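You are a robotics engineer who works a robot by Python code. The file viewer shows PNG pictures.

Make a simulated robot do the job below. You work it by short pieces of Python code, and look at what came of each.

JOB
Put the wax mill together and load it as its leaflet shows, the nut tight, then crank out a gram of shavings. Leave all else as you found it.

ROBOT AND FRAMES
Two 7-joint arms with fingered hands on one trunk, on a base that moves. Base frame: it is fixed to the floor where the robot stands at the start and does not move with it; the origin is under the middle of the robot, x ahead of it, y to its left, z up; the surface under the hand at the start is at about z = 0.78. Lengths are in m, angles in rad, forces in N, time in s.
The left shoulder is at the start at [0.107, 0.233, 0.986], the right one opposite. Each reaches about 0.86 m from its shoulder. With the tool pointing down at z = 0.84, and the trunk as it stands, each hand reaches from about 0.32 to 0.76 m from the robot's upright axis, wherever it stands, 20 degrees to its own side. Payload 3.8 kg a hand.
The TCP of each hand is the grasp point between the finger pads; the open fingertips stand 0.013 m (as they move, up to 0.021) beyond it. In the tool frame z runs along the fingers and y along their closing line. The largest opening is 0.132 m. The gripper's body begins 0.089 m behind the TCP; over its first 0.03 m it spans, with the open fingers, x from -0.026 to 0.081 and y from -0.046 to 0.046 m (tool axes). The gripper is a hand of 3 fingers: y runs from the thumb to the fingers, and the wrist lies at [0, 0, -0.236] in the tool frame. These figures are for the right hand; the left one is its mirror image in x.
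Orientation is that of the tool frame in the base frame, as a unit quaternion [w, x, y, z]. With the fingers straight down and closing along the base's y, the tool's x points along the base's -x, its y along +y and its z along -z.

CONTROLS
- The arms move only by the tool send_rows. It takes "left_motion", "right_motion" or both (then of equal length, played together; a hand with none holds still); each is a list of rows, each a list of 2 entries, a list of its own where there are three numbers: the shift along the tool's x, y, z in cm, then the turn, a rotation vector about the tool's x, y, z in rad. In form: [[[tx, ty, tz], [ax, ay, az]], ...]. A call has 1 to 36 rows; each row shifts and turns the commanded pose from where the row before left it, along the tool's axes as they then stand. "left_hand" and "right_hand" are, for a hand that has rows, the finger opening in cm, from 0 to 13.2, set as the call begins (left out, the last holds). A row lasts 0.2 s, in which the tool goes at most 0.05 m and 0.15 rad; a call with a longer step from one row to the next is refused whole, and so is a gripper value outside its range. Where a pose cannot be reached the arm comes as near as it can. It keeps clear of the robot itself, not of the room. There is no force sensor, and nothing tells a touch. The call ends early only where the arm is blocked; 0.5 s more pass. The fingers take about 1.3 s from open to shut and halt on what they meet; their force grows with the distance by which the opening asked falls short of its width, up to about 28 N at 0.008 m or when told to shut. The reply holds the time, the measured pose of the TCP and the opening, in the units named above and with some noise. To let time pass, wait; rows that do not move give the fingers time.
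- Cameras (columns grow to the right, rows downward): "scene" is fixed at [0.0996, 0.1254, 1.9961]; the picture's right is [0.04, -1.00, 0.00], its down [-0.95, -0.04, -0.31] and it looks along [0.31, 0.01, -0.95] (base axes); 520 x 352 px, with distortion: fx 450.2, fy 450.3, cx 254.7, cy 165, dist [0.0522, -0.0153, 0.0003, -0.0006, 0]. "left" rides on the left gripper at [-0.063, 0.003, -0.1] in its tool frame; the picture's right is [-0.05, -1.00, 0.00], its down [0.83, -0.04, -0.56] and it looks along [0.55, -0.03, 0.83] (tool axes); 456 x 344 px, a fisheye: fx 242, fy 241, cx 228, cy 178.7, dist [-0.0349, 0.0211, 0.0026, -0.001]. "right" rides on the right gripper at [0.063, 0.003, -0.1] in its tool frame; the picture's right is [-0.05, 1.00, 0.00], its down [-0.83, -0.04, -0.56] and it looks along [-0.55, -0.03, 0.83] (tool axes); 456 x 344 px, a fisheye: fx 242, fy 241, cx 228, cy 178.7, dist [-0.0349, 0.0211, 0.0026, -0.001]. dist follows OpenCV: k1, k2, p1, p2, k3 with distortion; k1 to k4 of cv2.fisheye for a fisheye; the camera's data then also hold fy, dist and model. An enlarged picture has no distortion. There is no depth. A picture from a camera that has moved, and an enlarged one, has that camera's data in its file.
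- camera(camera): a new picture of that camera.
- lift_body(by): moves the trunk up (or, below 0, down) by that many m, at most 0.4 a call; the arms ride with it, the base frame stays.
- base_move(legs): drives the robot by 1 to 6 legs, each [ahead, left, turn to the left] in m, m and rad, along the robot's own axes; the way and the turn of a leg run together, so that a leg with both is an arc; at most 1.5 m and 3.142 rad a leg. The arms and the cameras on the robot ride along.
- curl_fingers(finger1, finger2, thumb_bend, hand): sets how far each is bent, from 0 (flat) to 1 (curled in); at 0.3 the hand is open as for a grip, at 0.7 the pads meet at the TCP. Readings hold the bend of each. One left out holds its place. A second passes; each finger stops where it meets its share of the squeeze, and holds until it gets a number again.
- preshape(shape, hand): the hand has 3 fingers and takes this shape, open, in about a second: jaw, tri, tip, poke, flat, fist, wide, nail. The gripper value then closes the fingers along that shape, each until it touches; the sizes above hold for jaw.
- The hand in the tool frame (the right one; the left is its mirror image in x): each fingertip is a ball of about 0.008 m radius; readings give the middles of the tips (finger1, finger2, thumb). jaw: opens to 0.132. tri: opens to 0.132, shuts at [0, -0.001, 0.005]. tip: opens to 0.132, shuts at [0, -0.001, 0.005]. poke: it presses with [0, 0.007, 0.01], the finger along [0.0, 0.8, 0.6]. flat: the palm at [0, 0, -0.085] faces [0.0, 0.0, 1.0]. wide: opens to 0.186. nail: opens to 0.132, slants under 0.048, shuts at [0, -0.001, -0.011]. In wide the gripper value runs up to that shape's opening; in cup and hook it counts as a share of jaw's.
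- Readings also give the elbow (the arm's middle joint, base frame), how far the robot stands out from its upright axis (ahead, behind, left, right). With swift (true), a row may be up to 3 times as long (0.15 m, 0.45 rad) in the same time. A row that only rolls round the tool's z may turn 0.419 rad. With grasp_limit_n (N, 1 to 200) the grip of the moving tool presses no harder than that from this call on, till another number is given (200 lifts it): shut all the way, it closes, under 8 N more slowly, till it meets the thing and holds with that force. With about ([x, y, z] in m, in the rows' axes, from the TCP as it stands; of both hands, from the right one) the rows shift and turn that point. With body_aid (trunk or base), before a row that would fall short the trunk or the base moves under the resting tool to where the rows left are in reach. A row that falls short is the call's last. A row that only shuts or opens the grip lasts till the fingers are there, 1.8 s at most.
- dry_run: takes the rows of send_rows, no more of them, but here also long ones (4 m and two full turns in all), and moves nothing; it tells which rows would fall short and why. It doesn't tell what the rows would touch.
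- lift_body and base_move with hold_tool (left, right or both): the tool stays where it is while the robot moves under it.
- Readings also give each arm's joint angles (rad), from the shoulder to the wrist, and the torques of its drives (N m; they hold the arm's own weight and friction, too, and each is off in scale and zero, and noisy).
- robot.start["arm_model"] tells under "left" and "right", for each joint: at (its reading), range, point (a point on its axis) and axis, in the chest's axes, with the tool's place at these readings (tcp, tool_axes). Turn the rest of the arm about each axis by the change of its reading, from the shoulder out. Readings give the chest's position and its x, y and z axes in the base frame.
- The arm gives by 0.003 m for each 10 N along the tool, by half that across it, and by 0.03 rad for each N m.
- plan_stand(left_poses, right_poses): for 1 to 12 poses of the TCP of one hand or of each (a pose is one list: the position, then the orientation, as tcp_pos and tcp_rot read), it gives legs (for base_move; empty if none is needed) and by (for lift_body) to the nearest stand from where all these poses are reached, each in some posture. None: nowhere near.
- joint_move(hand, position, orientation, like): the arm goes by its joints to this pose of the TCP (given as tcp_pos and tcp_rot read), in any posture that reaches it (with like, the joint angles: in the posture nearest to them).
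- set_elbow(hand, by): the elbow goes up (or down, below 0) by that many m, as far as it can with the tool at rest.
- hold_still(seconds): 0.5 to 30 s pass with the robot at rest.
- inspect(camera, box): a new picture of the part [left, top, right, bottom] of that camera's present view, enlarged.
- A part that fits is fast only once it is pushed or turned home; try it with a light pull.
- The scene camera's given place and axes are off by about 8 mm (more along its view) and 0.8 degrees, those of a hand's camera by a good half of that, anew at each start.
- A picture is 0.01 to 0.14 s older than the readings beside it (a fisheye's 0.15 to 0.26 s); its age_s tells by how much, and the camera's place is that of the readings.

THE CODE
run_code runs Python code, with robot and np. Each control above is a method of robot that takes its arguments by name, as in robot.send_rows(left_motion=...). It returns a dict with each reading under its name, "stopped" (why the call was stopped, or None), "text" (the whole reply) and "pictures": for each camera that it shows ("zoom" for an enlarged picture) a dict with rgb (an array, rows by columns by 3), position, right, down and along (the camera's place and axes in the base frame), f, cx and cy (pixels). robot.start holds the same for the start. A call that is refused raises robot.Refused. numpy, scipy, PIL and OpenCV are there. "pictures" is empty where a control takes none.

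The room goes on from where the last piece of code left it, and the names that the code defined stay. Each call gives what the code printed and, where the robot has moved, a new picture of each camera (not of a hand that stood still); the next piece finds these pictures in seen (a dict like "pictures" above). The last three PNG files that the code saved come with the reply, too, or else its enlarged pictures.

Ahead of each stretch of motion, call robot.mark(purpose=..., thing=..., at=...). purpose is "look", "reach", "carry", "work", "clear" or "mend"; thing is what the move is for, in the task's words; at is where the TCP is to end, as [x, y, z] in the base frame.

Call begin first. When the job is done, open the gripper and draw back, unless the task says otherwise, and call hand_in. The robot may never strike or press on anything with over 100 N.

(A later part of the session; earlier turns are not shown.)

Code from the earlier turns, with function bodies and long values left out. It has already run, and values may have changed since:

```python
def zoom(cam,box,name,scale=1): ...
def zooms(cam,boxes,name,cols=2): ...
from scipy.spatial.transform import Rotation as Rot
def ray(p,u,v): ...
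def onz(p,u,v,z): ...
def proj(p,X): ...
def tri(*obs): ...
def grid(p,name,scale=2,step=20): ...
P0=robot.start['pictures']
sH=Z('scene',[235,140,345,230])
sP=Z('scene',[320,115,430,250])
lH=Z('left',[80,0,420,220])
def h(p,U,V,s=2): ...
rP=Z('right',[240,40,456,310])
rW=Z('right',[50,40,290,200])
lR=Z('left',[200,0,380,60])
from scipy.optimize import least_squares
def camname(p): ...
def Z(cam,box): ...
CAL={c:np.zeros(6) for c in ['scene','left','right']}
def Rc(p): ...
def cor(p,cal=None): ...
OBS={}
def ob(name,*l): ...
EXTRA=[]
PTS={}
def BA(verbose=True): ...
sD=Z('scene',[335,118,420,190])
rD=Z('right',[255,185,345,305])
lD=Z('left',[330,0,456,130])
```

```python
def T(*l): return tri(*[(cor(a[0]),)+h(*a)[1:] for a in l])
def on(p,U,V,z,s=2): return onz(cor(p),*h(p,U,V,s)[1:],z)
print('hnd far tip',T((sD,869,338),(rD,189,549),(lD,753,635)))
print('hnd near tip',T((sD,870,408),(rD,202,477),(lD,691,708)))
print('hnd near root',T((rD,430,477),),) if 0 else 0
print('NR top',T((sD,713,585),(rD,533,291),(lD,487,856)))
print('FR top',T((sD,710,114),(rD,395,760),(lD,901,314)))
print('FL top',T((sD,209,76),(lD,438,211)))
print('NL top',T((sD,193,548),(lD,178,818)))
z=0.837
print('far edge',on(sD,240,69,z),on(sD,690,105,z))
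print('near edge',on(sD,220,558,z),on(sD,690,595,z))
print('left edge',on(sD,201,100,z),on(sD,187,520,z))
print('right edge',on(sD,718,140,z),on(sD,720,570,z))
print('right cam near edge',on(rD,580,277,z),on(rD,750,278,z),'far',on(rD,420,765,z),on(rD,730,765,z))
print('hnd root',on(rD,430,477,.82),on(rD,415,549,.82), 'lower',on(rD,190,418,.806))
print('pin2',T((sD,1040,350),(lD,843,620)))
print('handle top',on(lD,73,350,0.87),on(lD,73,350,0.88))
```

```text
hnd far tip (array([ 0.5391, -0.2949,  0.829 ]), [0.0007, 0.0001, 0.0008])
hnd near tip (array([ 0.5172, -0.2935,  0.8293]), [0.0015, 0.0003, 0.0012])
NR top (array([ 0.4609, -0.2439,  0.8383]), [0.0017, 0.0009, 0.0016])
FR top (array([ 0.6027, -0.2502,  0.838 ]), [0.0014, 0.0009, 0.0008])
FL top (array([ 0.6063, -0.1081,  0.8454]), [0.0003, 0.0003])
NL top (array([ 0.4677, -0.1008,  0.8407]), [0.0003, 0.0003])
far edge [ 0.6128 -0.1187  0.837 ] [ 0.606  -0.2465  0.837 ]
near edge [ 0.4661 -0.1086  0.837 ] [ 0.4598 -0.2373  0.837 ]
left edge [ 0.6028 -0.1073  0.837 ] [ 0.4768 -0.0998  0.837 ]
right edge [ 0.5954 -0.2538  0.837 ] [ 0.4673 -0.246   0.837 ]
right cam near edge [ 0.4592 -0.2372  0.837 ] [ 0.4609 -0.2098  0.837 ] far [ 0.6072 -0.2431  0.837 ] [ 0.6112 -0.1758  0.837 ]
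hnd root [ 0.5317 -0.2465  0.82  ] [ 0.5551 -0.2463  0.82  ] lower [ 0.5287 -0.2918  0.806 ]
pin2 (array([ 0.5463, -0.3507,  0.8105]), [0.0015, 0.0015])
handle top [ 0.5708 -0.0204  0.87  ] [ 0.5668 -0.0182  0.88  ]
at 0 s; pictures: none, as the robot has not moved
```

```python
def q2R(q): return Rot.from_quat([q[1],q[2],q[3],q[0]]).as_matrix()
def R2q(R):
    x,y,z,w=Rot.from_matrix(R).as_quat();return [float(w),float(x),float(y),float(z)]
RD=np.diag([-1.,1,-1])
def Rz(d): return Rot.from_euler('z',d,degrees=True).as_matrix()
def Ry(d): return Rot.from_euler('y',d,degrees=True).as_matrix()
def Rx(d): return Rot.from_euler('x',d,degrees=True).as_matrix()
def ori(yaw,tilt=0,side=0):
    # tilt>0: fingers point towards the yaw direction (base +x for yaw 0)
    return Rz(yaw)@Ry(-tilt)@Rx(side)@RD
def pose(p,R): return [float(a) for a in p]+R2q(R)
print(ori(0,25))
HC=(PTS['h_NL']+PTS['h_FR'])/2; print(HC)
hyaw=np.degrees(np.arctan2(*(PTS['h_FR']-PTS['h_NR'])[[1,0]]));print(hyaw,np.degrees(np.arctan2(*(PTS['h_NL']-PTS['h_NR'])[[1,0]]))-90)
ex=Rz(hyaw)[:,0];ey=Rz(hyaw)[:,1]
g=np.array([0.529,-0.278,0.824])
pin=HC-ex*(0.073+0.029);pin[2]=0.824
pout=pin-ex*0.17
print(pin,pout)
for tilt in [15,25]:
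    r=robot.plan_stand(right_poses=[pose(g,ori(87,tilt)),pose(g+[0,0,.1],ori(87,tilt)),pose(pout+[0,0,.1],ori(hyaw,tilt)),pose(pout,ori(hyaw,tilt)),pose(pin,ori(hyaw,tilt))])
    print(tilt,r['text'])
    r=robot.plan_stand(right_poses=[pose(pout+[0,0,.1],ori(hyaw,tilt)),pose(pout,ori(hyaw,tilt)),pose(pin,ori(hyaw,tilt))])
    print(tilt,r['text'])
```

```text
[[-0.9063  0.      0.4226]
 [ 0.      1.      0.    ]
 [-0.4226  0.     -0.9063]]
[0.4346 0.0473 0.8487]
-3.70686906209539 -3.6904642852857847
[0.3328 0.0539 0.824 ] [0.1632 0.0649 0.824 ]
15 legs: [[-0.075, -0.075, 0.0], [0.0, 0.0, 0.262]]
by: 0.1
15 legs: [[-0.075, -0.075, 0.0]]
by: 0.0
25 legs: [[-0.075, -0.075, 0.0], [0.0, 0.0, 0.262]]
by: 0.0
25 legs: [[-0.15, 0.0, 0.0]]
by: 0.1
at 0 s; pictures: scene
```

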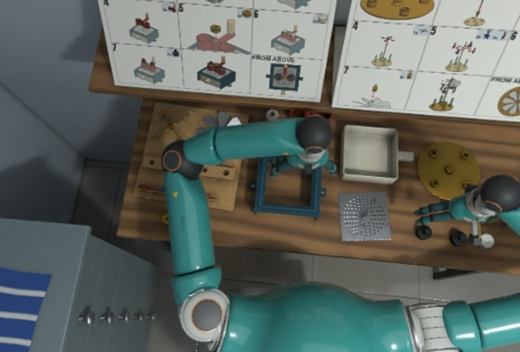

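```python
AM=robot.start['arm_model']
def fk(hand,q,chest):
    m=AM[hand];R=np.eye(3);t=np.zeros(3);pts=[];axs=[]
    for i in range(7):
        a=np.array(m['axis'][i]);a=a/np.linalg.norm(a);p=np.array(m['point'][i])
        pts.append(R@p+t);axs.append(R@a)
        Ri=Rot.from_rotvec(a*(q[i]-m['at'][i])).as_matrix()
        t=t+R@(p-Ri@p);R=R@Ri
    cp,cR=chest
    return cp+cR@(R@np.array(m['tcp'])+t),cR@R@np.array(m['tool_axes']).T,np.array([cp+cR@p for p in pts]),np.array([cR@a for a in axs])
def chest_of(r): return np.array(r['chest position']),np.array(r['chest axes']).T
S=robot.start
for hd in ['left','right']:
    o=fk(hd,S[hd+'_joint angles'],chest_of(S));print(o[0],o[1].round(3),o[2])
def ik(hand,p,R,q0,chest,w=0.002):
    rg=np.array(AM[hand]['range']);q0=np.clip(q0,rg[:,0]+1e-3,rg[:,1]-1e-3)
    def f(q):
        a,b,_,_=fk(hand,q,chest)
        return np.r_[a-p,0.3*Rot.from_matrix(b@R.T).as_rotvec(),w*(q-q0)]
    s=least_squares(f,q0,bounds=(rg[:,0],rg[:,1]))
    return s.x,np.linalg.norm(s.fun[:6])
def chest_at(dx,dy,yaw=0,base=None):
    cp,cR=base or chest_of(S);return Rz(yaw)@cp+[dx,dy,0],Rz(yaw)@cR
for st in [(-.12,0,0),(-.15,0,0),(-.15,0.0,10),(-.12,-0.05,10),(-.1,-0.075,15)]:
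    ch=chest_at(*st);q=np.array(S['right_joint angles']);print(st)
    for nm,p,R in [('g',g,ori(87,25)),('gup',g+[0,0,.1],ori(87,25)),('mid',(g+pout)/2+[0,0,.1],ori(42,25)),('outup',pout+[0,0,.1],ori(hyaw,25)),('out',pout,ori(hyaw,25)),('in',pin,ori(hyaw,25))]:
        q,e=ik('right',p,R,q,ch);o=fk('right',q,ch);print('  ',nm,round(e,4),q.round(2),'elb',o[2][3].round(2),'wrist',o[2][5].round(2))
```

```text
[0.4385 0.0201 0.9445] [[-1.     0.001  0.   ]
 [ 0.001  1.     0.001]
 [-0.     0.001 -1.   ]] [[0.0755 0.1748 0.9681]
 [0.1062 0.2338 0.9863]
 [0.1975 0.2597 1.0055]
 [0.4152 0.2936 1.0628]
 [0.4418 0.2078 1.106 ]
 [0.4385 0.0198 1.1808]
 [0.4385 0.0199 1.1257]]
[ 0.3406 -0.338   0.9096] [[-1.    -0.001  0.001]
 [-0.001  1.     0.   ]
 [-0.001  0.    -1.   ]] [[ 0.0755 -0.173   0.9681]
 [ 0.0834 -0.2415  0.9648]
 [ 0.0984 -0.3355  0.982 ]
 [ 0.1573 -0.5483  1.0375]
 [ 0.2283 -0.4938  1.0816]
 [ 0.3404 -0.3382  1.146 ]
 [ 0.3405 -0.3381  1.091 ]]
(-0.12, 0, 0)
   g 0.0138 [-0.97  2.57  1.57  0.94  2.24 -1.4  -2.9 ] elb [ 0.21 -0.42  1.04] wrist [ 0.51 -0.38  1.04]
   gup 0.0215 [-0.78  2.57  1.57  0.86  2.24 -1.58 -2.84] elb [ 0.21 -0.41  1.08] wrist [ 0.5  -0.38  1.13]
   mid 0.0001 [-0.53  2.39  1.6   2.07  1.85 -1.22 -1.01] elb [ 0.15 -0.45  1.12] wrist [ 0.27 -0.17  1.14]
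   outup 0.137 [-0.02  2.57  1.57  2.44  2.05 -1.18  0.32] elb [ 0.12 -0.39  1.2 ] wrist [ 0.09 -0.1   1.15]
   out 0.1569 [-0.37  2.57  1.57  2.51  1.75 -1.13  0.37] elb [ 0.17 -0.4   1.15] wrist [ 0.13 -0.11  1.08]
   in 0.1375 [-0.67  2.57  1.57  2.28  1.43 -1.16  0.15] elb [ 0.2  -0.41  1.1 ] wrist [ 0.23 -0.11  1.05]
(-0.15, 0, 0)
   g 0.0372 [-0.97  2.57  1.57  0.93  2.24 -1.36 -2.9 ] elb [ 0.18 -0.42  1.04] wrist [ 0.48 -0.38  1.04]
   gup 0.0445 [-0.79  2.57  1.57  0.86  2.23 -1.53 -2.85] elb [ 0.18 -0.41  1.07] wrist [ 0.47 -0.38  1.13]
   mid 0.0001 [-0.53  2.43  1.56  1.96  1.86 -1.2  -1.09] elb [ 0.13 -0.44  1.12] wrist [ 0.27 -0.17  1.14]
   outup 0.1348 [-0.11  2.57  1.57  2.4   1.97 -1.2   0.28] elb [ 0.1  -0.39  1.19] wrist [ 0.08 -0.1   1.15]
   out 0.151 [-0.45  2.57  1.57  2.51  1.64 -1.15  0.39] elb [ 0.15 -0.4   1.14] wrist [ 0.11 -0.11  1.07]
   in 0.1404 [-0.7   2.57  1.57  2.22  1.41 -1.14  0.1 ] elb [ 0.17 -0.41  1.09] wrist [ 0.21 -0.11  1.05]
(-0.15, 0.0, 10)
   g 0.0001 [ 1.48  1.17 -0.17  1.1   1.45 -1.9  -2.73] elb [ 0.25 -0.4   0.92] wrist [ 0.52 -0.38  1.04]
   gup 0.0 [ 1.79  1.24 -0.36  0.96  1.53 -2.01 -2.71] elb [ 0.27 -0.39  0.99] wrist [ 0.52 -0.38  1.14]
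   mid 0.0001 [ 1.6   1.27 -0.26  2.23  1.63 -1.85 -0.87] elb [ 0.25 -0.41  0.96] wrist [ 0.27 -0.17  1.14]
   outup 0.0001 [ 2.47  0.52 -1.01  2.24  1.8  -2.01  0.93] elb [ 0.29 -0.13  1.1 ] wrist [0.06 0.07 1.14]
   out 0.0 [ 2.31  0.46 -1.22  2.35  1.55 -1.93  1.03] elb [ 0.3  -0.11  1.04] wrist [0.06 0.07 1.04]
   in 0.0 [ 2.22  0.81 -1.29  2.08  1.34 -1.75  0.4 ] elb [ 0.31 -0.23  1.03] wrist [0.23 0.06 1.04]
(-0.12, -0.05, 10)
   g 0.0001 [ 1.38  1.15 -0.14  1.36  1.51 -1.87 -2.51] elb [ 0.27 -0.46  0.9 ] wrist [ 0.52 -0.38  1.04]
   gup 0.0 [ 1.67  1.21 -0.24  1.24  1.59 -2.01 -2.46] elb [ 0.29 -0.44  0.96] wrist [ 0.52 -0.38  1.14]
   mid 0.0001 [ 1.73  1.06 -0.33  2.29  1.58 -1.98 -0.65] elb [ 0.32 -0.4   0.95] wrist [ 0.27 -0.17  1.14]
   outup 0.0 [ 2.52  0.34 -1.04  2.09  1.76 -2.01  0.97] elb [ 0.29 -0.12  1.11] wrist [0.06 0.07 1.14]
   out 0.0 [ 2.37  0.28 -1.25  2.19  1.55 -1.91  1.06] elb [ 0.3  -0.11  1.05] wrist [0.06 0.07 1.04]
   in 0.0 [ 2.28  0.64 -1.32  2.    1.37 -1.76  0.5 ] elb [ 0.34 -0.22  1.04] wrist [0.23 0.06 1.04]
(-0.1, -0.075, 15)
   g 0.0001 [ 1.16  1.27 -0.    1.56  1.61 -1.82 -2.38] elb [ 0.29 -0.49  0.9 ] wrist [ 0.52 -0.38  1.04]
   gup 0.0 [ 1.46  1.31 -0.06  1.45  1.67 -2.   -2.31] elb [ 0.31 -0.48  0.95] wrist [ 0.52 -0.38  1.14]
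   mid 0.0001 [ 1.75  1.11 -0.32  2.39  1.65 -1.99 -0.48] elb [ 0.36 -0.4   0.96] wrist [ 0.27 -0.17  1.14]
   outup 0.0 [ 2.55  0.31 -1.05  2.05  1.8  -2.01  1.07] elb [ 0.31 -0.1   1.11] wrist [0.06 0.07 1.14]
   out 0.0 [ 2.41  0.25 -1.26  2.16  1.59 -1.9   1.16] elb [ 0.32 -0.08  1.05] wrist [0.06 0.07 1.04]
   in 0.0 [ 2.3   0.64 -1.34  2.04  1.41 -1.78  0.62] elb [ 0.37 -0.2   1.05] wrist [0.23 0.06 1.04]
at 0 s; pictures: none, as the robot has not moved
```

```python
from scipy.spatial.transform import Slerp
from scipy.interpolate import PchipInterpolator
LAST=dict(S)
CMD={hd:(np.array(S[hd+'_tcp_pos']),q2R(S[hd+'_tcp_rot'])) for hd in ['left','right']}
def meas(hd,r=None):
    r=r or LAST;return np.array(r[hd+'_tcp_pos']),q2R(r[hd+'_tcp_rot'])
def sync(hd): CMD[hd]=meas(hd)
def dense(start,wps,blend=0.02):
    P=[start[0]]+[np.array(w[0],float) for w in wps];Rr=[start[1]]+[w[1] for w in wps]
    ps=[];qs=[]
    for i in range(len(P)-1):
        sl=Slerp([0,1],Rot.from_matrix([Rr[i],Rr[i+1]]))
        L=max(np.linalg.norm(P[i+1]-P[i]),0.3*Rot.from_matrix(Rr[i].T@Rr[i+1]).magnitude(),1e-4)
        n=max(2,int(L/0.001))
        for t in np.arange(n)/n: ps.append(P[i]+(P[i+1]-P[i])*t)
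        qs+=list(sl(np.arange(n)/n).as_quat())
    ps.append(P[-1]);qs.append(Rot.from_matrix(Rr[-1]).as_quat())
    ps=np.array(ps);qs=np.array(qs)
    for i in range(1,len(qs)):
        if qs[i]@qs[i-1]<0: qs[i]=-qs[i]
    k=min(int(blend/0.001),len(ps)//2-1)
    if k>0 and len(wps)>1:
        def sm(a):
            b=np.r_[2*a[0]-a[k:0:-1],a,2*a[-1]-a[-2:-k-2:-1]]
            return np.stack([np.convolve(b[:,j],np.ones(2*k+1)/(2*k+1),'valid') for j in range(a.shape[1])],1)
        ps=sm(ps);qs=sm(qs)
    return ps,Rot.from_quat(qs)
def timing(ps,rs,v,w):
    d=np.maximum(np.linalg.norm(np.diff(ps,axis=0),axis=1)/v,(rs[:-1].inv()*rs[1:]).magnitude()/w)+1e-9
    return np.r_[0,np.cumsum(d)]
def sample(ps,rs,s,n,ease=True):
    wt=np.ones(n)
    if ease and n>=4: wt[0]=0.5;wt[-1]=0.4
    if ease and n>=8: wt[-2]=0.75
    ts=np.cumsum(wt)/wt.sum()*s[-1];ts=np.minimum(ts,s[-1]);sl=Slerp(s,rs)
    return [(np.array([np.interp(t,s,ps[:,j]) for j in range(3)]),sl(t).as_matrix()) for t in ts]
def torows(start,poses):
    p,R=start;rows=[]
    for p2,R2 in poses:
        rows.append([[float(a) for a in R.T@(p2-p)*100],[float(a) for a in Rot.from_matrix(R.T@R2).as_rotvec()]]);p,R=p2,R2
    return rows
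def plan(left=None,right=None,v=0.04,w=0.13,blend=0.02,n=None):
    D={}
    for hd,wps in [('left',left),('right',right)]:
        if wps:
            ps,rs=dense(CMD[hd],wps,blend);D[hd]=(ps,rs,timing(ps,rs,v,w))
    m=max(d[2][-1] for d in D.values())
    if n is None: n=int(np.ceil(m+(1.35 if m>3 else 0)))
    n=max(n,1)
    return {hd:sample(*d,n) for hd,d in D.items()}
def show(r):
    for hd in ['left','right']:
        p,R=meas(hd,r);c=CMD[hd]
        print(hd,'pos',p,'err mm',((p-c[0])*1000).round(1),'rot err deg',np.degrees(Rot.from_matrix(R@c[1].T).as_rotvec()).round(2),'grip',r[hd+'_grip_width'],'q',np.round(r[hd+'_joint angles'],2),'elb',np.round(r[hd+'_elbow'],2))
    print('t',r['time'],'stopped',r['stopped'])
def upd(r):
    global LAST
    LAST=r
    for c,p in r.get('pictures',{}).items(): p['cam']=c
    return r
def go(left=None,right=None,lh=None,rh=None,dry=False,quiet=False,v=0.04,w=0.13,blend=0.02,n=None,**kw):
    PL=plan(left,right,v,w,blend,n);a={hd+'_motion':torows(CMD[hd],P) for hd,P in PL.items()}
    N=len(next(iter(a.values())))
    if dry:
        r=robot.dry_run(**a);print(N,'rows',r['text']);return r
    if lh is not None: a['left_hand']=lh
    if rh is not None: a['right_hand']=rh
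    r=upd(robot.send_rows(**a,**kw))
    for hd,P in PL.items(): CMD[hd]=P[-1]
    if not quiet or r['stopped']: show(r)
    if r['stopped']: print(r['text'])
    return r
def cam(c):
    r=robot.camera(camera=c);p=r['pictures'][c];p['cam']=c;return p
def mark(purpose,thing,at): robot.mark(purpose=purpose,thing=thing,at=[float(a) for a in at])
Lw=[([0.38,0.33,0.96],ori(0))]
Rw=[([0.37,-0.33,0.96],ori(8,15)),([0.44,-0.30,0.98],ori(40,58))]
go(Lw,Rw,dry=True)
```

```text
11 rows every row is in reach
left fingertips at the last pose, as now bent (base frame): [[0.392, 0.404, 0.955], [0.368, 0.404, 0.955], [0.38, 0.255, 0.956]]
right fingertips at the last pose, as now bent (base frame): [[0.391, -0.245, 0.967], [0.401, -0.237, 0.988], [0.491, -0.356, 0.978]]
at 0 s; pictures: scene
```

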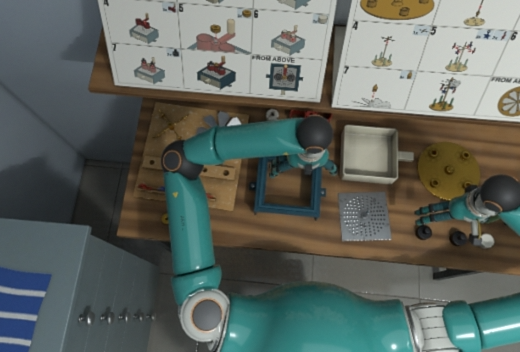

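```python
mark('look','leaflet',[0.44,-0.30,0.98])
r=go(Lw,Rw)
```

```text
left pos [0.3796 0.33   0.9612] err mm [-0.4  0.   1.2] rot err deg [-0.11  0.   -0.11] grip 0.1316 q [ 2.22  1.85 -1.    2.1  -1.02  1.92 -0.66] elb [0.19 0.53 1.08]
right pos [ 0.4402 -0.3008  0.9804] err mm [ 0.2 -0.8  0.4] rot err deg [-0.24 -0.18  0.1 ] grip 0.1319 q [ 0.65  1.21  0.91  2.3   1.75 -1.54 -1.46] elb [ 0.17 -0.54  0.85]
t 2.7 stopped None
at 3 s; pictures: scene, right, left
```

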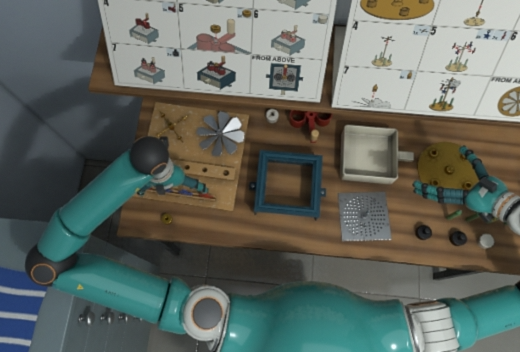

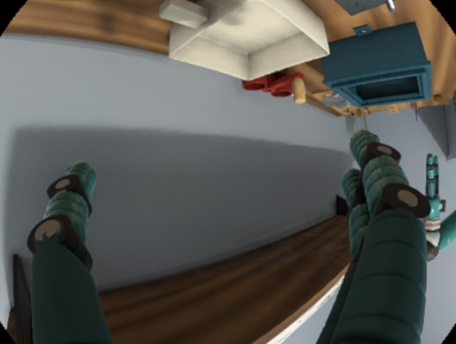

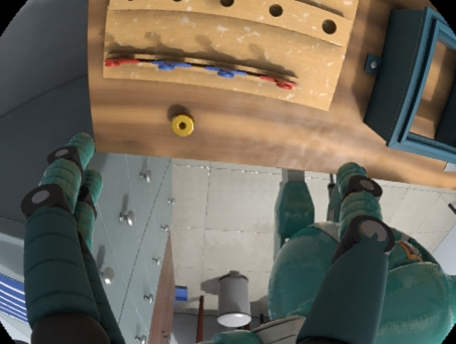

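```python
rS=Z('right',[200,180,400,344]);grid(rS,'z1.png')
sS=Z('scene',[80,60,520,130]);grid(sS,'z2.png')
rS2=Z('right',[220,0,440,130]);grid(rS2,'z3.png')
```

```text
at 3 s; pictures: z1.png, z2.png, z3.png
```

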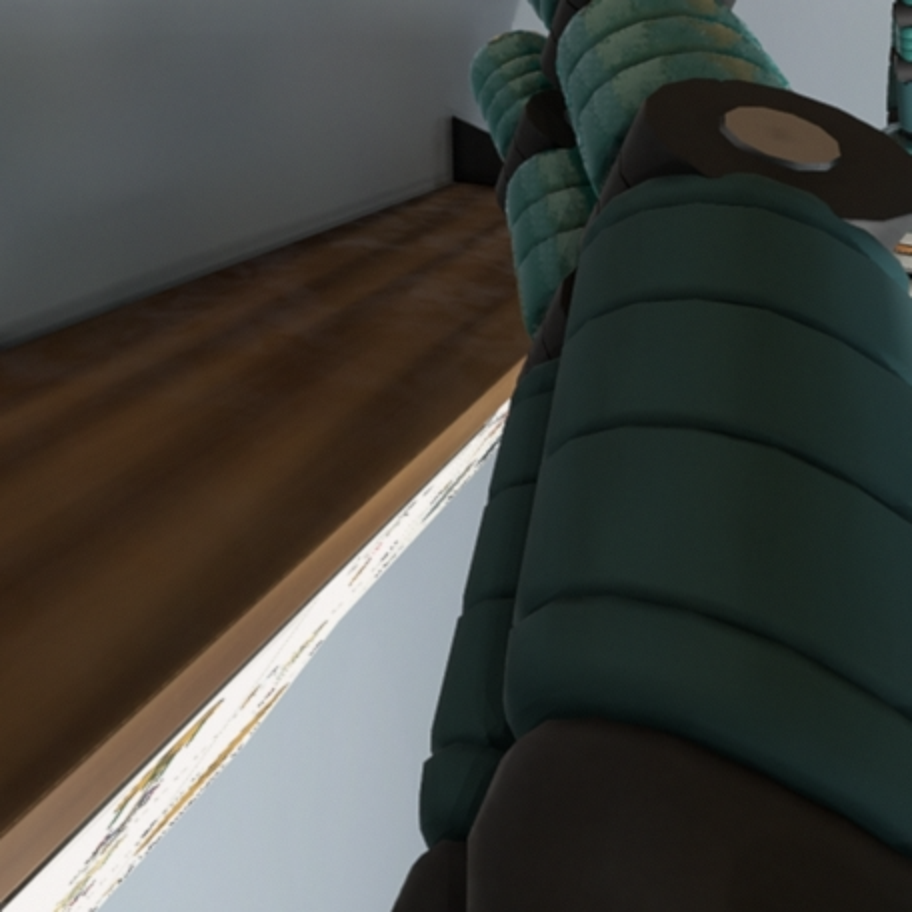

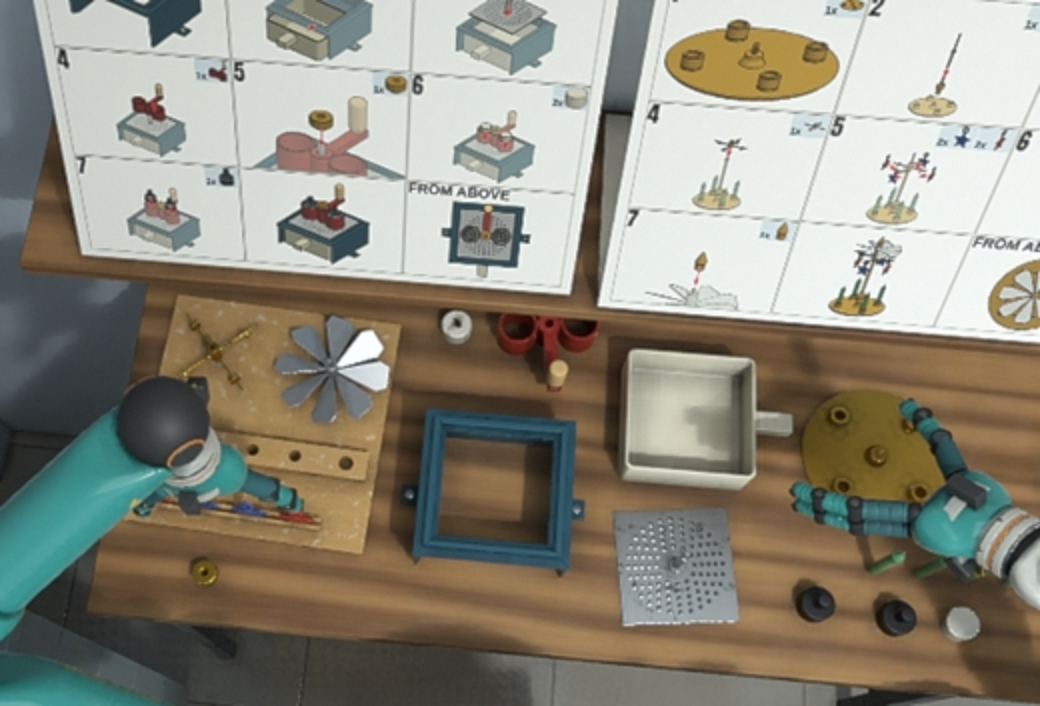

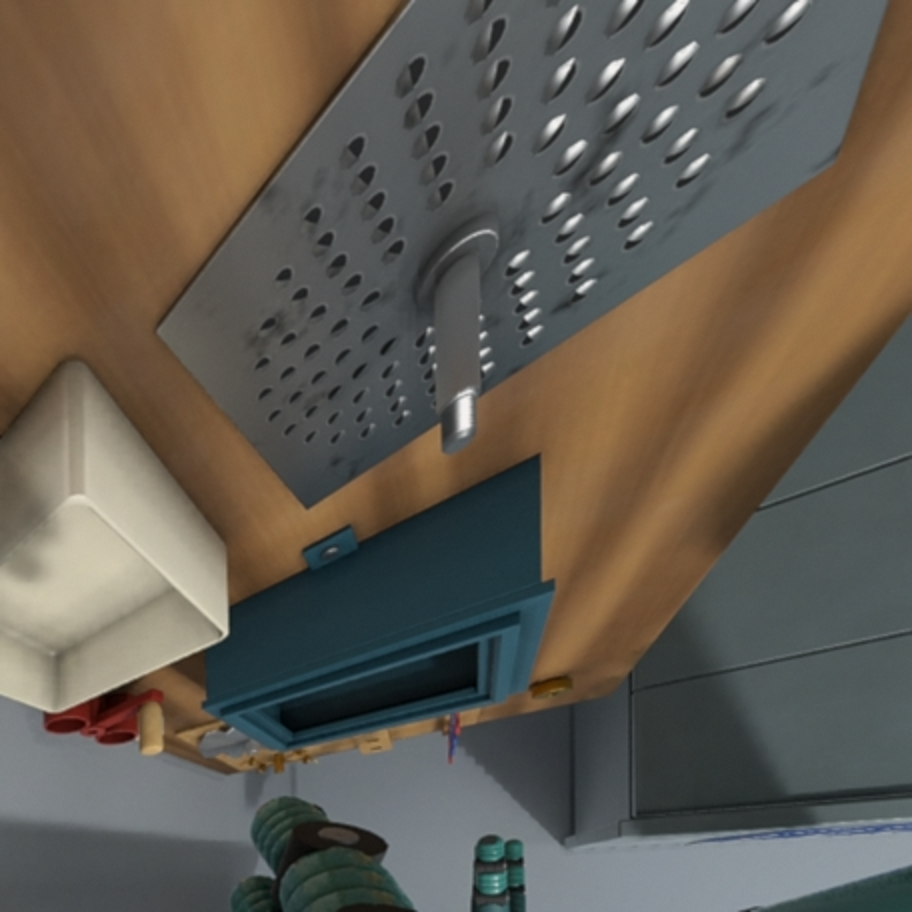

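```python
def planeline(pA,a1,a2,pB,bs):
    o,d1=ray(cor(pA),*h(pA,*a1)[1:]);_,d2=ray(cor(pA),*h(pA,*a2)[1:]);n=np.cross(d1,d2)
    out=[]
    for b in bs:
        o2,d=ray(cor(pB),*h(pB,*b)[1:]);out.append(o2+d*((o-o2)@n)/(d@n))
    return np.array(out)
print('shelf lower edge',planeline(sS,(22,272),(600,321),rS,[(0,835),(270,590),(527,355)]))
sR=Z('scene',[258,100,338,150]);grid(sR,'z1.png')
rR=Z('right',[235,62,320,112]);grid(rR,'z2.png')
lN=Z('left',[150,95,214,155]);grid(lN,'z3.png')
```

```text
shelf lower edge [[ 0.4848 -0.2986  1.1482]
 [ 0.4904 -0.201   1.1487]
 [ 0.5034  0.0232  1.1493]]
at 3 s; pictures: z1.png, z2.png, z3.png
```

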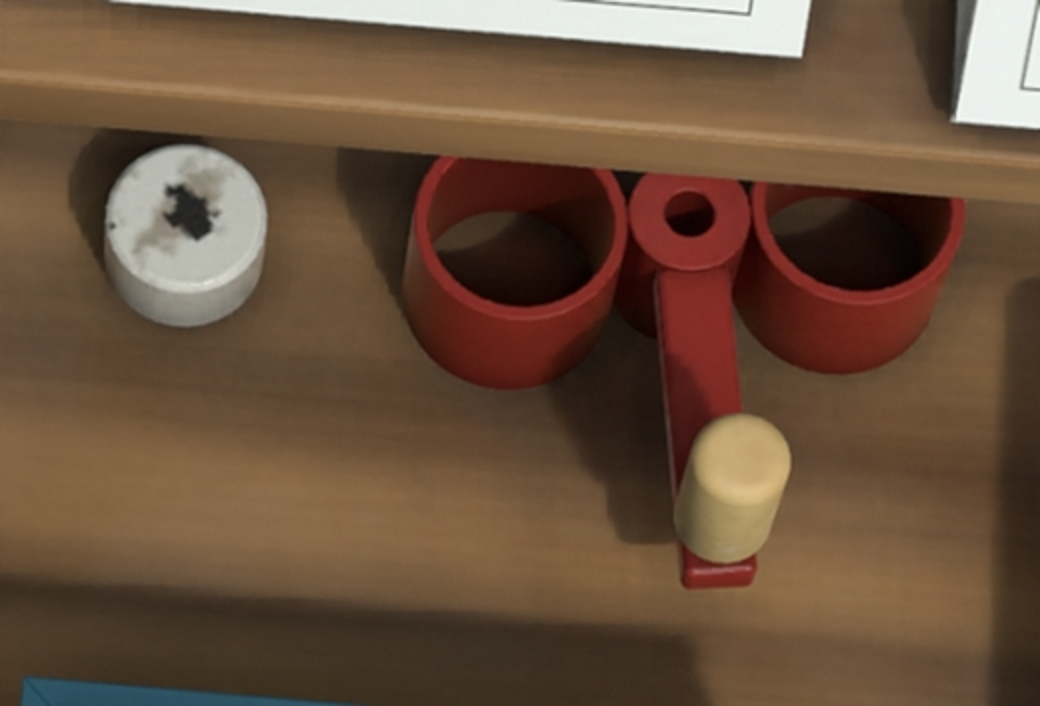

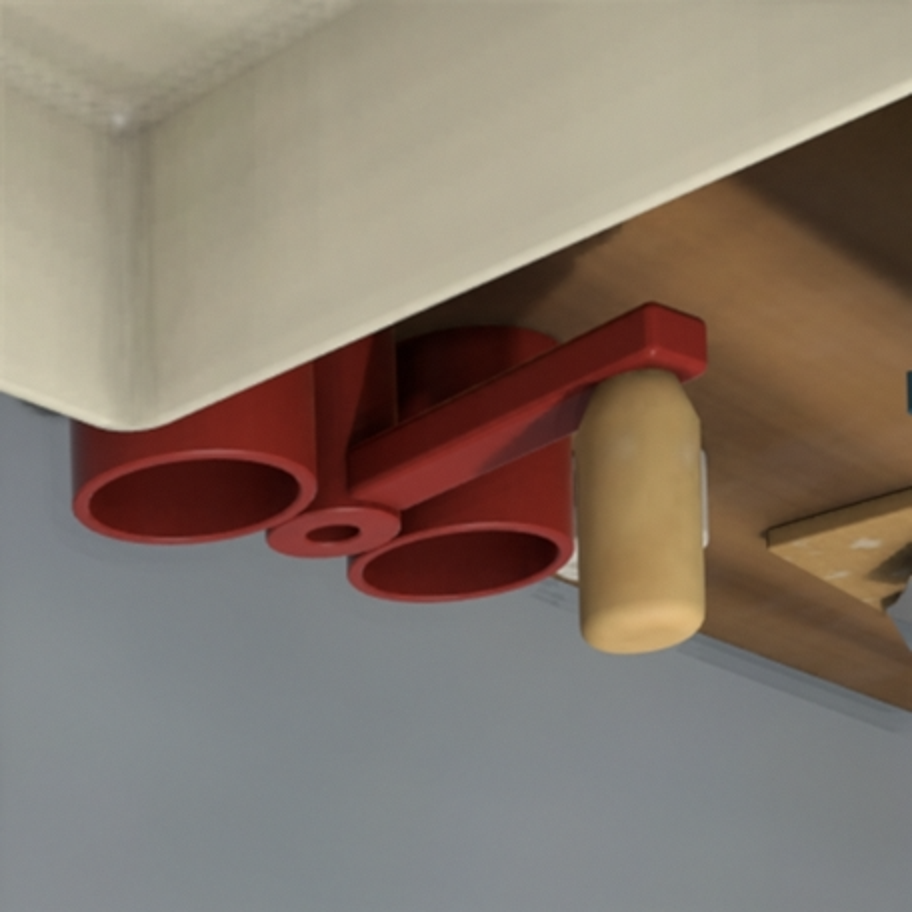

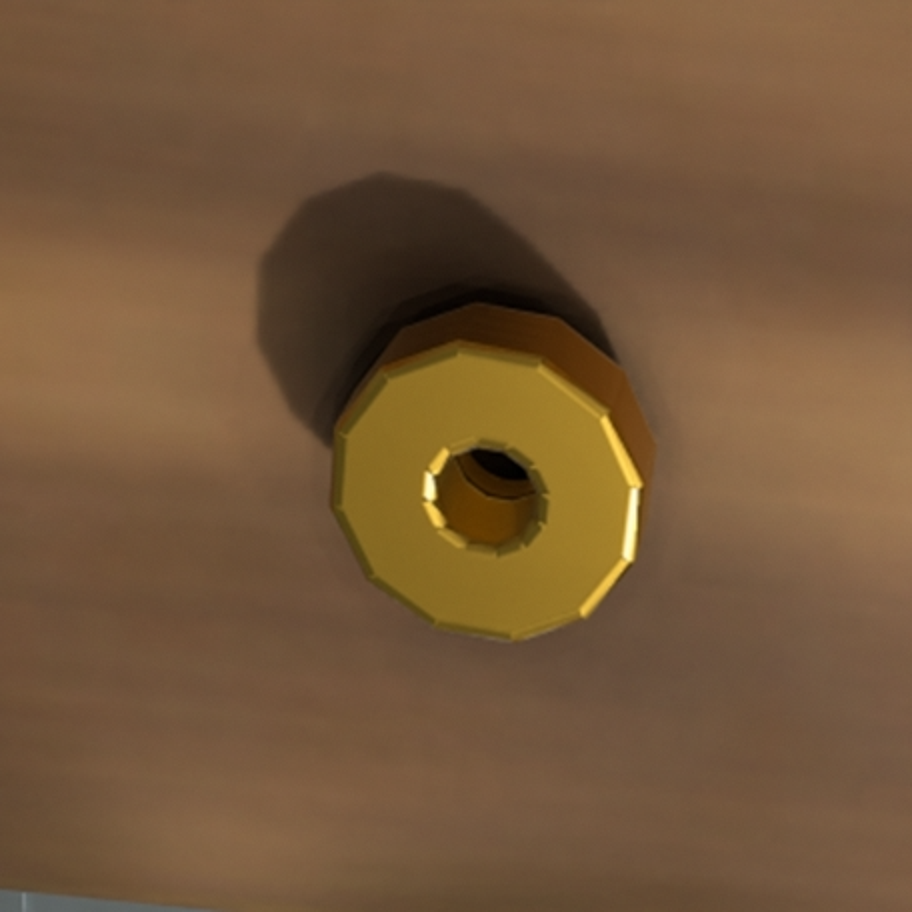

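```python
sH2=Z('scene',[243,145,333,225]);grid(sH2,'z1.png')
lH2=Z('left',[350,0,456,180]);grid(lH2,'z2.png')
rH2=Z('right',[315,10,440,112]);grid(rH2,'z3.png')
```

```text
at 3 s; pictures: z1.png, z2.png, z3.png
```

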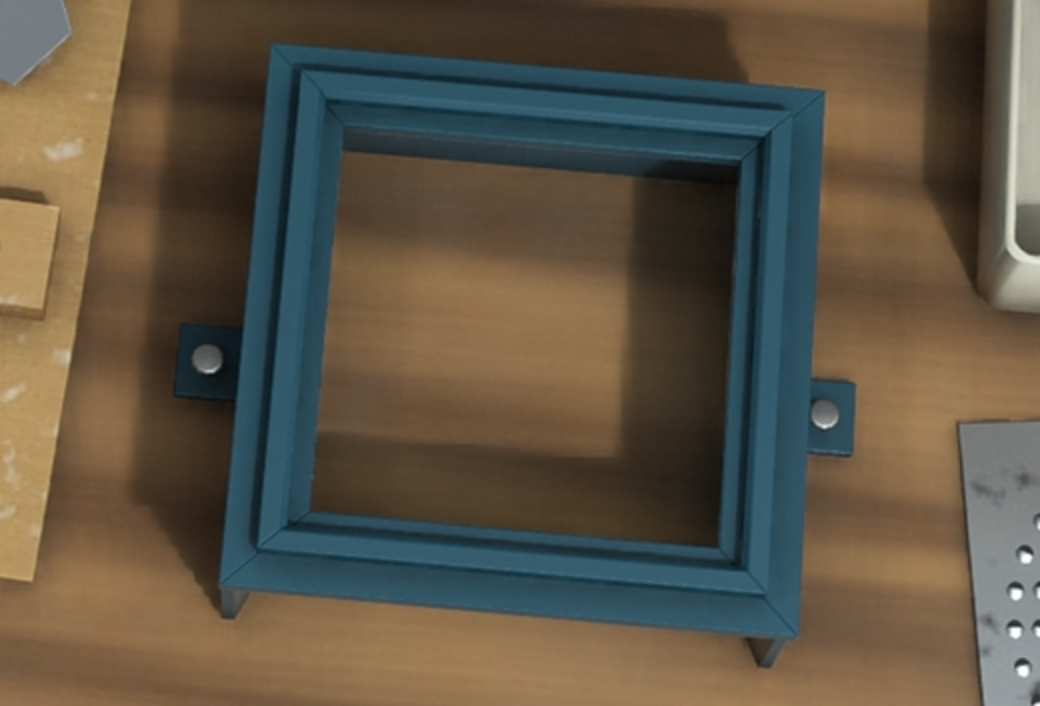

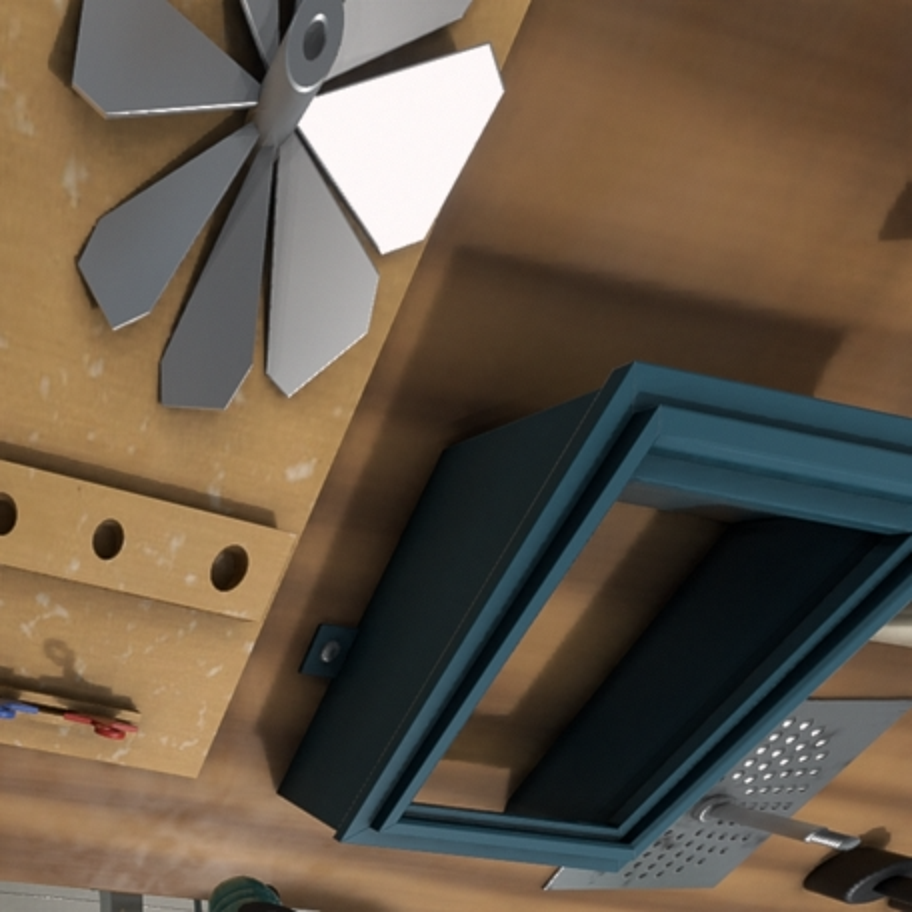

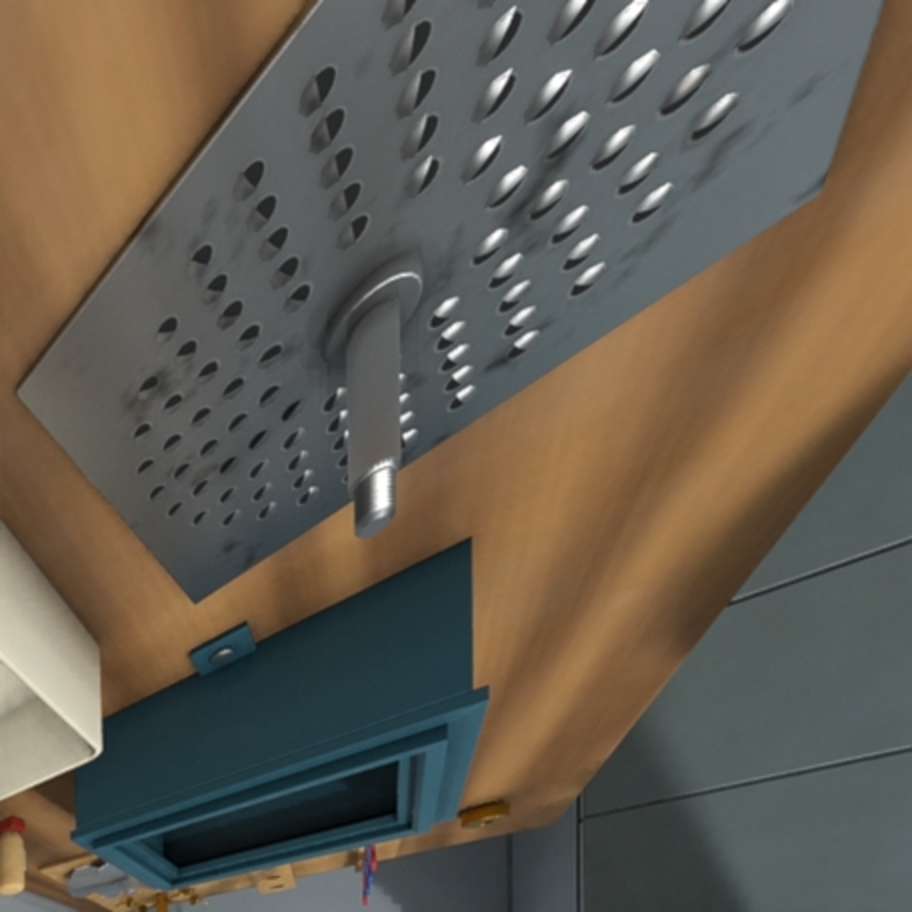

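```python
ob('pl_FR',(rH2,17,394),(rS2,158,331));ob('pl_FL',(rH2,196,602));ob('pl_NL',(rH2,823,188),(lH2,544,888));ob('pl_NR',(lH2,714,887))
ob('pl_FL',(sH2,959,423))
ob('h_screwR',(sH2,824,413),(rH2,222,655))
ob('h_screwL',(sH2,207,359),(sH,227,358),(lH2,331,651))
ob('h_footR',(rH2,471,538),(sH2,770,667))
ob('h_footL',(lH2,279,791),(sH2,222,617))
ob('h_NL',(sH2,220,585),(lH2,342,840));ob('h_NR',(sH2,798,637),(rH2,488,700));ob('h_FR',(sH2,824,91),(rH2,72,840))
ob('h_FL',(sH2,272,44),(lH2,635,362),(lH,73,320))
ob('h_inFL',(sH2,344,126),(lH,151,406),(lH2,630,479))
ob('h_inFR',(sH2,740,160),(lH,437,446),(lR,277,674))
ob('h_inNL',(sH2,310,512),(lH2,411,804));ob('h_inNR',(sH2,718,548))
ob('rim_FL',(sH2,302,70),(lH2,661,406),(lH,99,356))
ob('rim_NL',(sH2,257,548),(lH2,383,829))
ob('rim_FR',(sH2,793,112),(lH,480,409),(lR,372,599))
ob('shaft_top',(rH2,374,527),(lH2,853,843))
ob('hub',(sR,690,214),(rR,333,533))
ob('knob',(sR,742,458),(rR,642,627),(lD,73,350))
ob('cupL',(sR,520,225),(rR,460,562));ob('cupR',(sR,858,212),(rR,194,496))
ob('armR',(sR,753,566),(rR,653,355));ob('armL',(sR,686,569),(rR,705,366))
sN=Z('scene',[147,203,187,233]);grid(sN,'z1.png')
sW=Z('scene',[410,205,510,260]);grid(sW,'z2.png')
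ob('hnd_far',(sD,869,338),(rD,189,549),(lD,753,635))
BA()
```

```text
pl_FL [ 0.4287 -0.0916  0.7831] [0.0007, 0.0011, 0.0012, 0.0008, 0.0007]
pl_FR [ 0.4364 -0.224   0.7833] [0.0006, 0.0006, 0.0004, 0.0003, 0.0003]
pl_NR [ 0.3045 -0.2321  0.7829] [0.0003, 0.0003, 0.0003]
pl_NL [ 0.2967 -0.1001  0.783 ] [0.0001, 0.0004, 0.0006, 0.0004, 0.0006]
h_screwR [ 0.4294 -0.0497  0.787 ] [0.0003, 0.0005, 0.0003, 0.0004, 0.0002]
h_NL [0.3554 0.1386 0.8496] [0.0002, 0.0005, 0.0004, 0.0001]
h_NR [ 0.3449 -0.0316  0.8496] [0.0003, 0.0001, 0.0002, 0.0004]
h_FR [ 0.5146 -0.0425  0.8493] [0.0003, 0.0006, 0.0021, 0.0009, 0.0014]
h_inNL [0.3778 0.1121 0.8491] [0.0002, 0.0006, 0.0003, 0.0008]
h_inNR [ 0.3715 -0.0087  0.8467] [0.0002, 0.0004, 0.0002]
h_footR [ 0.3494 -0.0321  0.7823] [0.0006, 0.0003, 0.0003, 0.0003]
w1 [ 0.324  -0.3152  0.8227] [0.0008, 0.0008, 0.0004, 0.0008]
w2 [ 0.3111 -0.403   0.8222] [0.0005, 0.0005, 0.0002]
pin [ 0.5045 -0.403   0.8019] [0.0001, 0.0001]
sock1 [ 0.4603 -0.356   0.8004] [0.0002, 0.0002]
shaft_top [ 0.3659 -0.1626  0.8423] [0.001, 0.001, 0.0011, 0.001]
h_screwL [0.4415 0.1454 0.7873] [0.0, 0.0002, 0.0002]
h_footL [0.3603 0.1379 0.7814] [0.0003, 0.0003]
h_FL [0.525  0.1276 0.8509] [0.0001, 0.0005, 0.0004]
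h_inFL [0.4992 0.1049 0.8506] [0.0002, 0.0001, 0.0003]
h_inFR [ 0.4914 -0.016   0.8515] [0.0001, 0.0002, 0.0002]
rim_FL [0.5141 0.1176 0.8579] [0.0004, 0.0003, 0.0004]
rim_NL [0.3654 0.1273 0.8576] [0.0005, 0.0005]
rim_FR [ 0.5054 -0.0311  0.8566] [0.0004, 0.0007, 0.0003]
hub [ 0.6486 -0.0156  0.8215] [0.0, 0.0]
knob [ 0.5747 -0.0216  0.8616] [0.0003, 0.0002, 0.0001]
cupL [0.6454 0.0215 0.8214] [0.0003, 0.0003]
cupR [ 0.651  -0.053   0.8207] [0.0003, 0.0003]
armR [ 0.5666 -0.0288  0.8193] [0.0002, 0.0002]
armL [ 0.5657 -0.0144  0.8181] [0.0004, 0.0004]
hnd_far [ 0.5392 -0.2946  0.8264] [0.0002, 0.0002, 0.0004]
{'scene': array([ 0.0002, -0.0047, -0.0045,  0.0008, -0.0003,  0.0082]), 'left': array([ 0.0033,  0.0014, -0.0014,  0.0027,  0.0055,  0.0015]), 'right': array([ 0.0025, -0.0024,  0.0077,  0.0014,  0.0086,  0.0019])} 47.25310589617052
at 3 s; pictures: z1.png, z2.png
```

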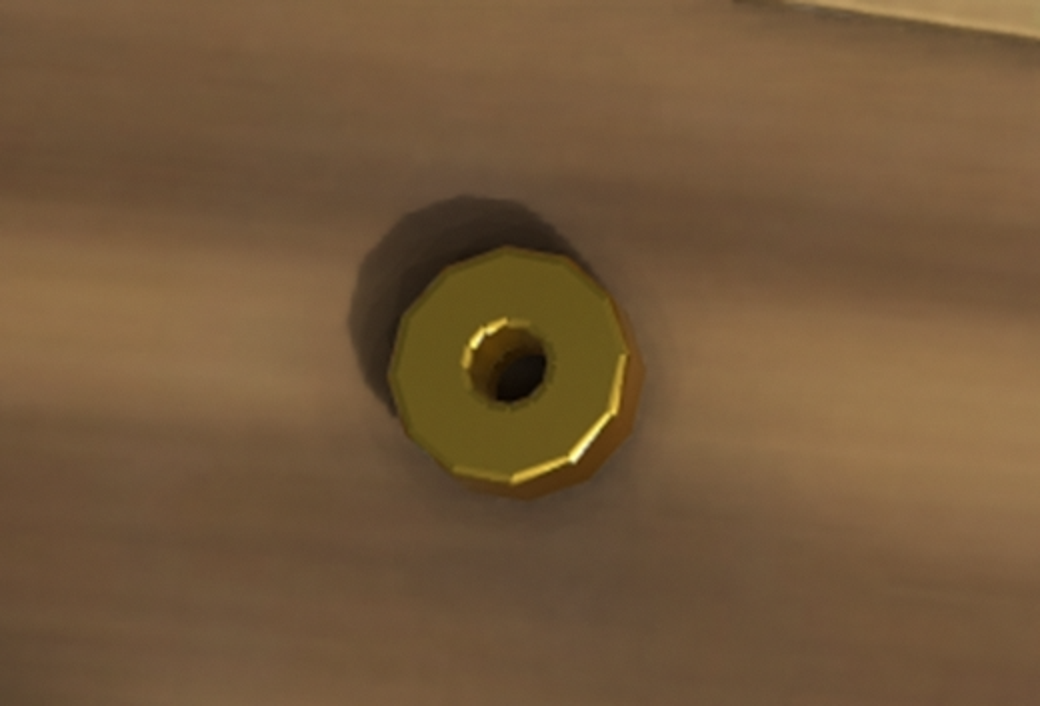

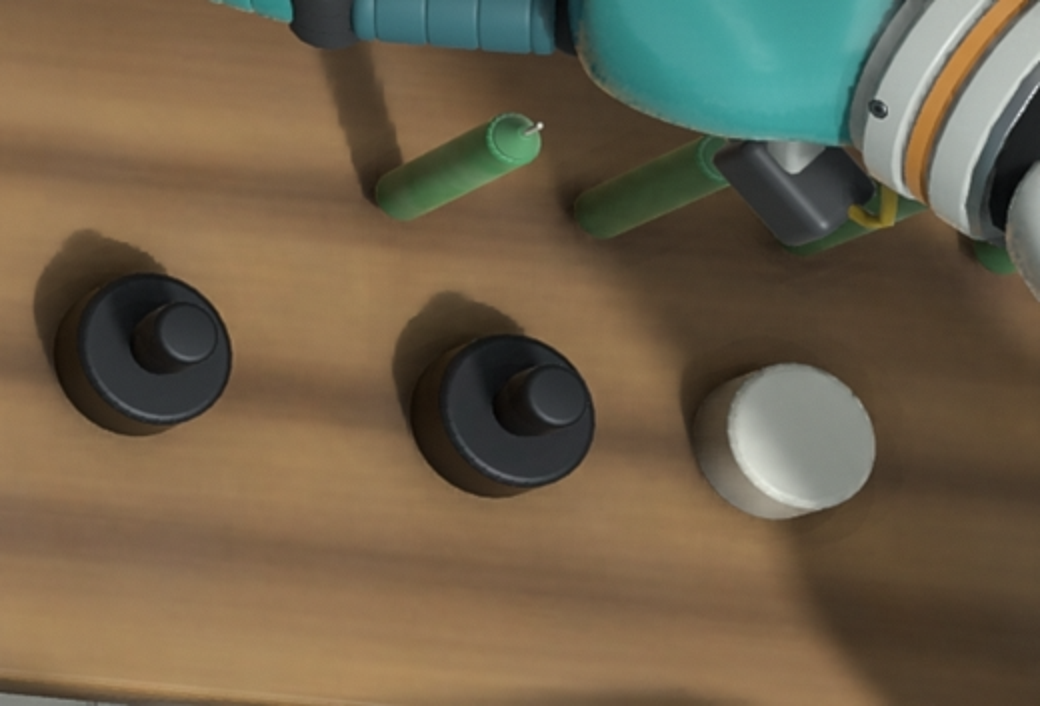

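```python
L=[robot.camera(camera='right') for i in range(8)]
print(L[0].keys())
print(np.array([l['pictures']['right']['position'] for l in L]))
print(np.array([l['pictures']['right']['along'] for l in L]))
print(rH2['position'],rH2['along'])
print(L[0]['text'])
ob('nut',(sN,508,364),(lN,485,495))
ob('wax1',(sW,802,437),(rW,219,399))
ob('w1',(sW,187,333));ob('w2',(sW,558,395))
ob('cand1',(sW,541,124),(rW,511,706))
BA(False)
for n in ['nut','wax1','cand1']: print(n,PTS[n],tri(*[(cor(p),u,v) for p,u,v in OBS[n]])[1])
d=lambda a,b:round(float(np.linalg.norm(a-b)),4)
z=PTS['nut'][2];print('nut D',d(on(lN,331,503,z),on(lN,642,486,z)),'hole',d(on(lN,435,495,z),on(lN,537,495,z)))
z=PTS['wax1'][2];print('wax D',d(on(sW,727,435,z),on(sW,877,440,z)),'wax2',on(sR,187,217,z),d(on(sR,106,217,z),on(sR,268,217,z)))
z=0.8212;print('cup in',d(on(sR,429,225,z),on(sR,613,225,z)),'out',d(on(sR,413,225,z),on(sR,628,225,z)),'hub',d(on(sR,631,214,z),on(sR,750,214,z)),'bore',d(on(sR,664,214,z),on(sR,716,214,z)))
z=.86;print('knob',d(on(sR,694,458,z),on(sR,791,458,z)))
z=.80;print('weight',d(on(sW,78,348,z),on(sW,233,350,z)),on(sW,155,349,z),'stem',d(on(sW,157,333,.822),on(sW,218,333,.822)))
dist=np.linalg.norm(cor(rH2)['position']-[0.366,-0.1626,0.82])
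a=lambda p,u1,v1,u2,v2: np.arccos(ray(p,*h(p,u1,v1)[1:])[1]@ray(p,*h(p,u2,v2)[1:])[1])
print('shaft',a(rH2,347,440,401,415)*dist,a(rH2,355,510,395,495)*dist)
```

```text
dict_keys(['stopped', 'text', 'taken', 'pictures'])
[[ 0.3479 -0.3752  0.9821]
 [ 0.3479 -0.3752  0.9821]
 [ 0.3479 -0.3752  0.9821]
 [ 0.3479 -0.3752  0.9821]
 [ 0.3479 -0.3752  0.9821]
 [ 0.3479 -0.3752  0.9821]
 [ 0.3479 -0.3752  0.9821]
 [ 0.3479 -0.3752  0.9821]]
[[0.7833 0.621  0.0282]
 [0.7833 0.621  0.0282]
 [0.7833 0.621  0.0282]
 [0.7833 0.621  0.0282]
 [0.7833 0.621  0.0282]
 [0.7833 0.621  0.0282]
 [0.7833 0.621  0.0282]
 [0.7833 0.621  0.0282]]
[ 0.3479 -0.3752  0.9821] [0.7833 0.621  0.0282]
taken
{'scene': array([ 0.0025, -0.0038, -0.0065,  0.0017, -0.003 ,  0.01  ]), 'left': array([ 0.0026,  0.0008, -0.0012,  0.0025,  0.0049,  0.0016]), 'right': array([ 0.0028, -0.0024,  0.0078,  0.0025,  0.0082,  0.001 ])} 56.14119847472122
nut [0.3397 0.3776 0.7989] [0.001, 0.001]
wax1 [ 0.3066 -0.476   0.796 ] [0.0005, 0.0005]
cand1 [ 0.368  -0.3862  0.87  ] [0.0004, 0.0004]
nut D 0.0277 hole 0.009
wax D 0.0373 wax2 [0.6569 0.0953 0.796 ] 0.0365
cup in 0.0405 out 0.0474 hub 0.0262 bore 0.0115
knob 0.0204
weight 0.0388 [ 0.324 -0.315  0.8  ] stem 0.015
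shaft 0.01029842501517906 0.008052661903960806
at 3 s; pictures: none, as the robot has not moved
```

```python
p,R=meas('right');print(p+R@[0.063,0.003,-0.1],rH2['position'])
pr=cor(P0['right'])
for nm,u,v in [('cand1 base',177,132),('cand2',129,133),('cand3',90,133),('cand4',57,139),('rod base',27,143),('finial base',9,88)]:
    print(nm,onz(pr,u,v,0.7815))
sX=Z('scene',[440,150,520,270]);grid(sX,'z1.png')
Rw=[([0.50,-0.305,0.91],ori(78,30)),([0.527,-0.288,0.862],ori(86.8,25))]
go(None,Rw,dry=True)
ch=chest_of(LAST);q=np.array(LAST['right_joint angles'])
for p,R in plan(None,Rw)['right']:
    q,e=ik('right',p,R,q,ch);o=fk('right',q,ch);print('  ',round(e,4),q.round(2),'elb',o[2][3].round(2),'wrist',o[2][5].round(2))
```

```text
[ 0.3479 -0.3746  0.98  ] [ 0.3479 -0.3752  0.9821]
cand1 base [ 0.3689 -0.3864  0.7815]
cand2 [ 0.3649 -0.4383  0.7815]
cand3 [ 0.359  -0.4869  0.7815]
cand4 [ 0.3597 -0.5392  0.7815]
rod base [ 0.3575 -0.5977  0.7815]
finial base [ 0.2801 -0.5986  0.7815]
10 rows every row is in reach
right fingertips at the last pose, as now bent (base frame): [[0.453, -0.293, 0.853], [0.454, -0.271, 0.863], [0.602, -0.291, 0.859]]
   0.0 [ 0.66  1.22  0.87  2.26  1.78 -1.55 -1.52] elb [ 0.17 -0.54  0.86] wrist [ 0.3  -0.43  1.11]
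   0.0 [ 0.7   1.27  0.79  2.18  1.82 -1.57 -1.64] elb [ 0.18 -0.54  0.87] wrist [ 0.32 -0.44  1.11]
   0.0 [ 0.74  1.31  0.69  2.1   1.86 -1.59 -1.75] elb [ 0.19 -0.54  0.89] wrist [ 0.35 -0.44  1.11]
   0.0 [ 0.8   1.36  0.58  2.02  1.89 -1.62 -1.86] elb [ 0.2  -0.54  0.9 ] wrist [ 0.38 -0.44  1.11]
   0.0 [ 0.88  1.4   0.44  1.94  1.92 -1.65 -1.97] elb [ 0.21 -0.54  0.92] wrist [ 0.41 -0.44  1.12]
   0.0 [ 1.    1.42  0.28  1.87  1.93 -1.7  -2.07] elb [ 0.22 -0.54  0.93] wrist [ 0.43 -0.43  1.12]
   0.0 [ 1.14  1.41  0.13  1.79  1.92 -1.78 -2.16] elb [ 0.25 -0.53  0.93] wrist [ 0.46 -0.43  1.12]
   0.0 [ 1.26  1.36 -0.01  1.73  1.86 -1.84 -2.25] elb [ 0.27 -0.51  0.93] wrist [ 0.49 -0.41  1.1 ]
   0.0 [ 1.31  1.3  -0.1   1.7   1.8  -1.86 -2.33] elb [ 0.28 -0.5   0.92] wrist [ 0.51 -0.4   1.09]
   0.0 [ 1.34  1.28 -0.14  1.68  1.77 -1.87 -2.37] elb [ 0.29 -0.5   0.92] wrist [ 0.52 -0.39  1.08]
at 3 s; pictures: scene, z1.png
```

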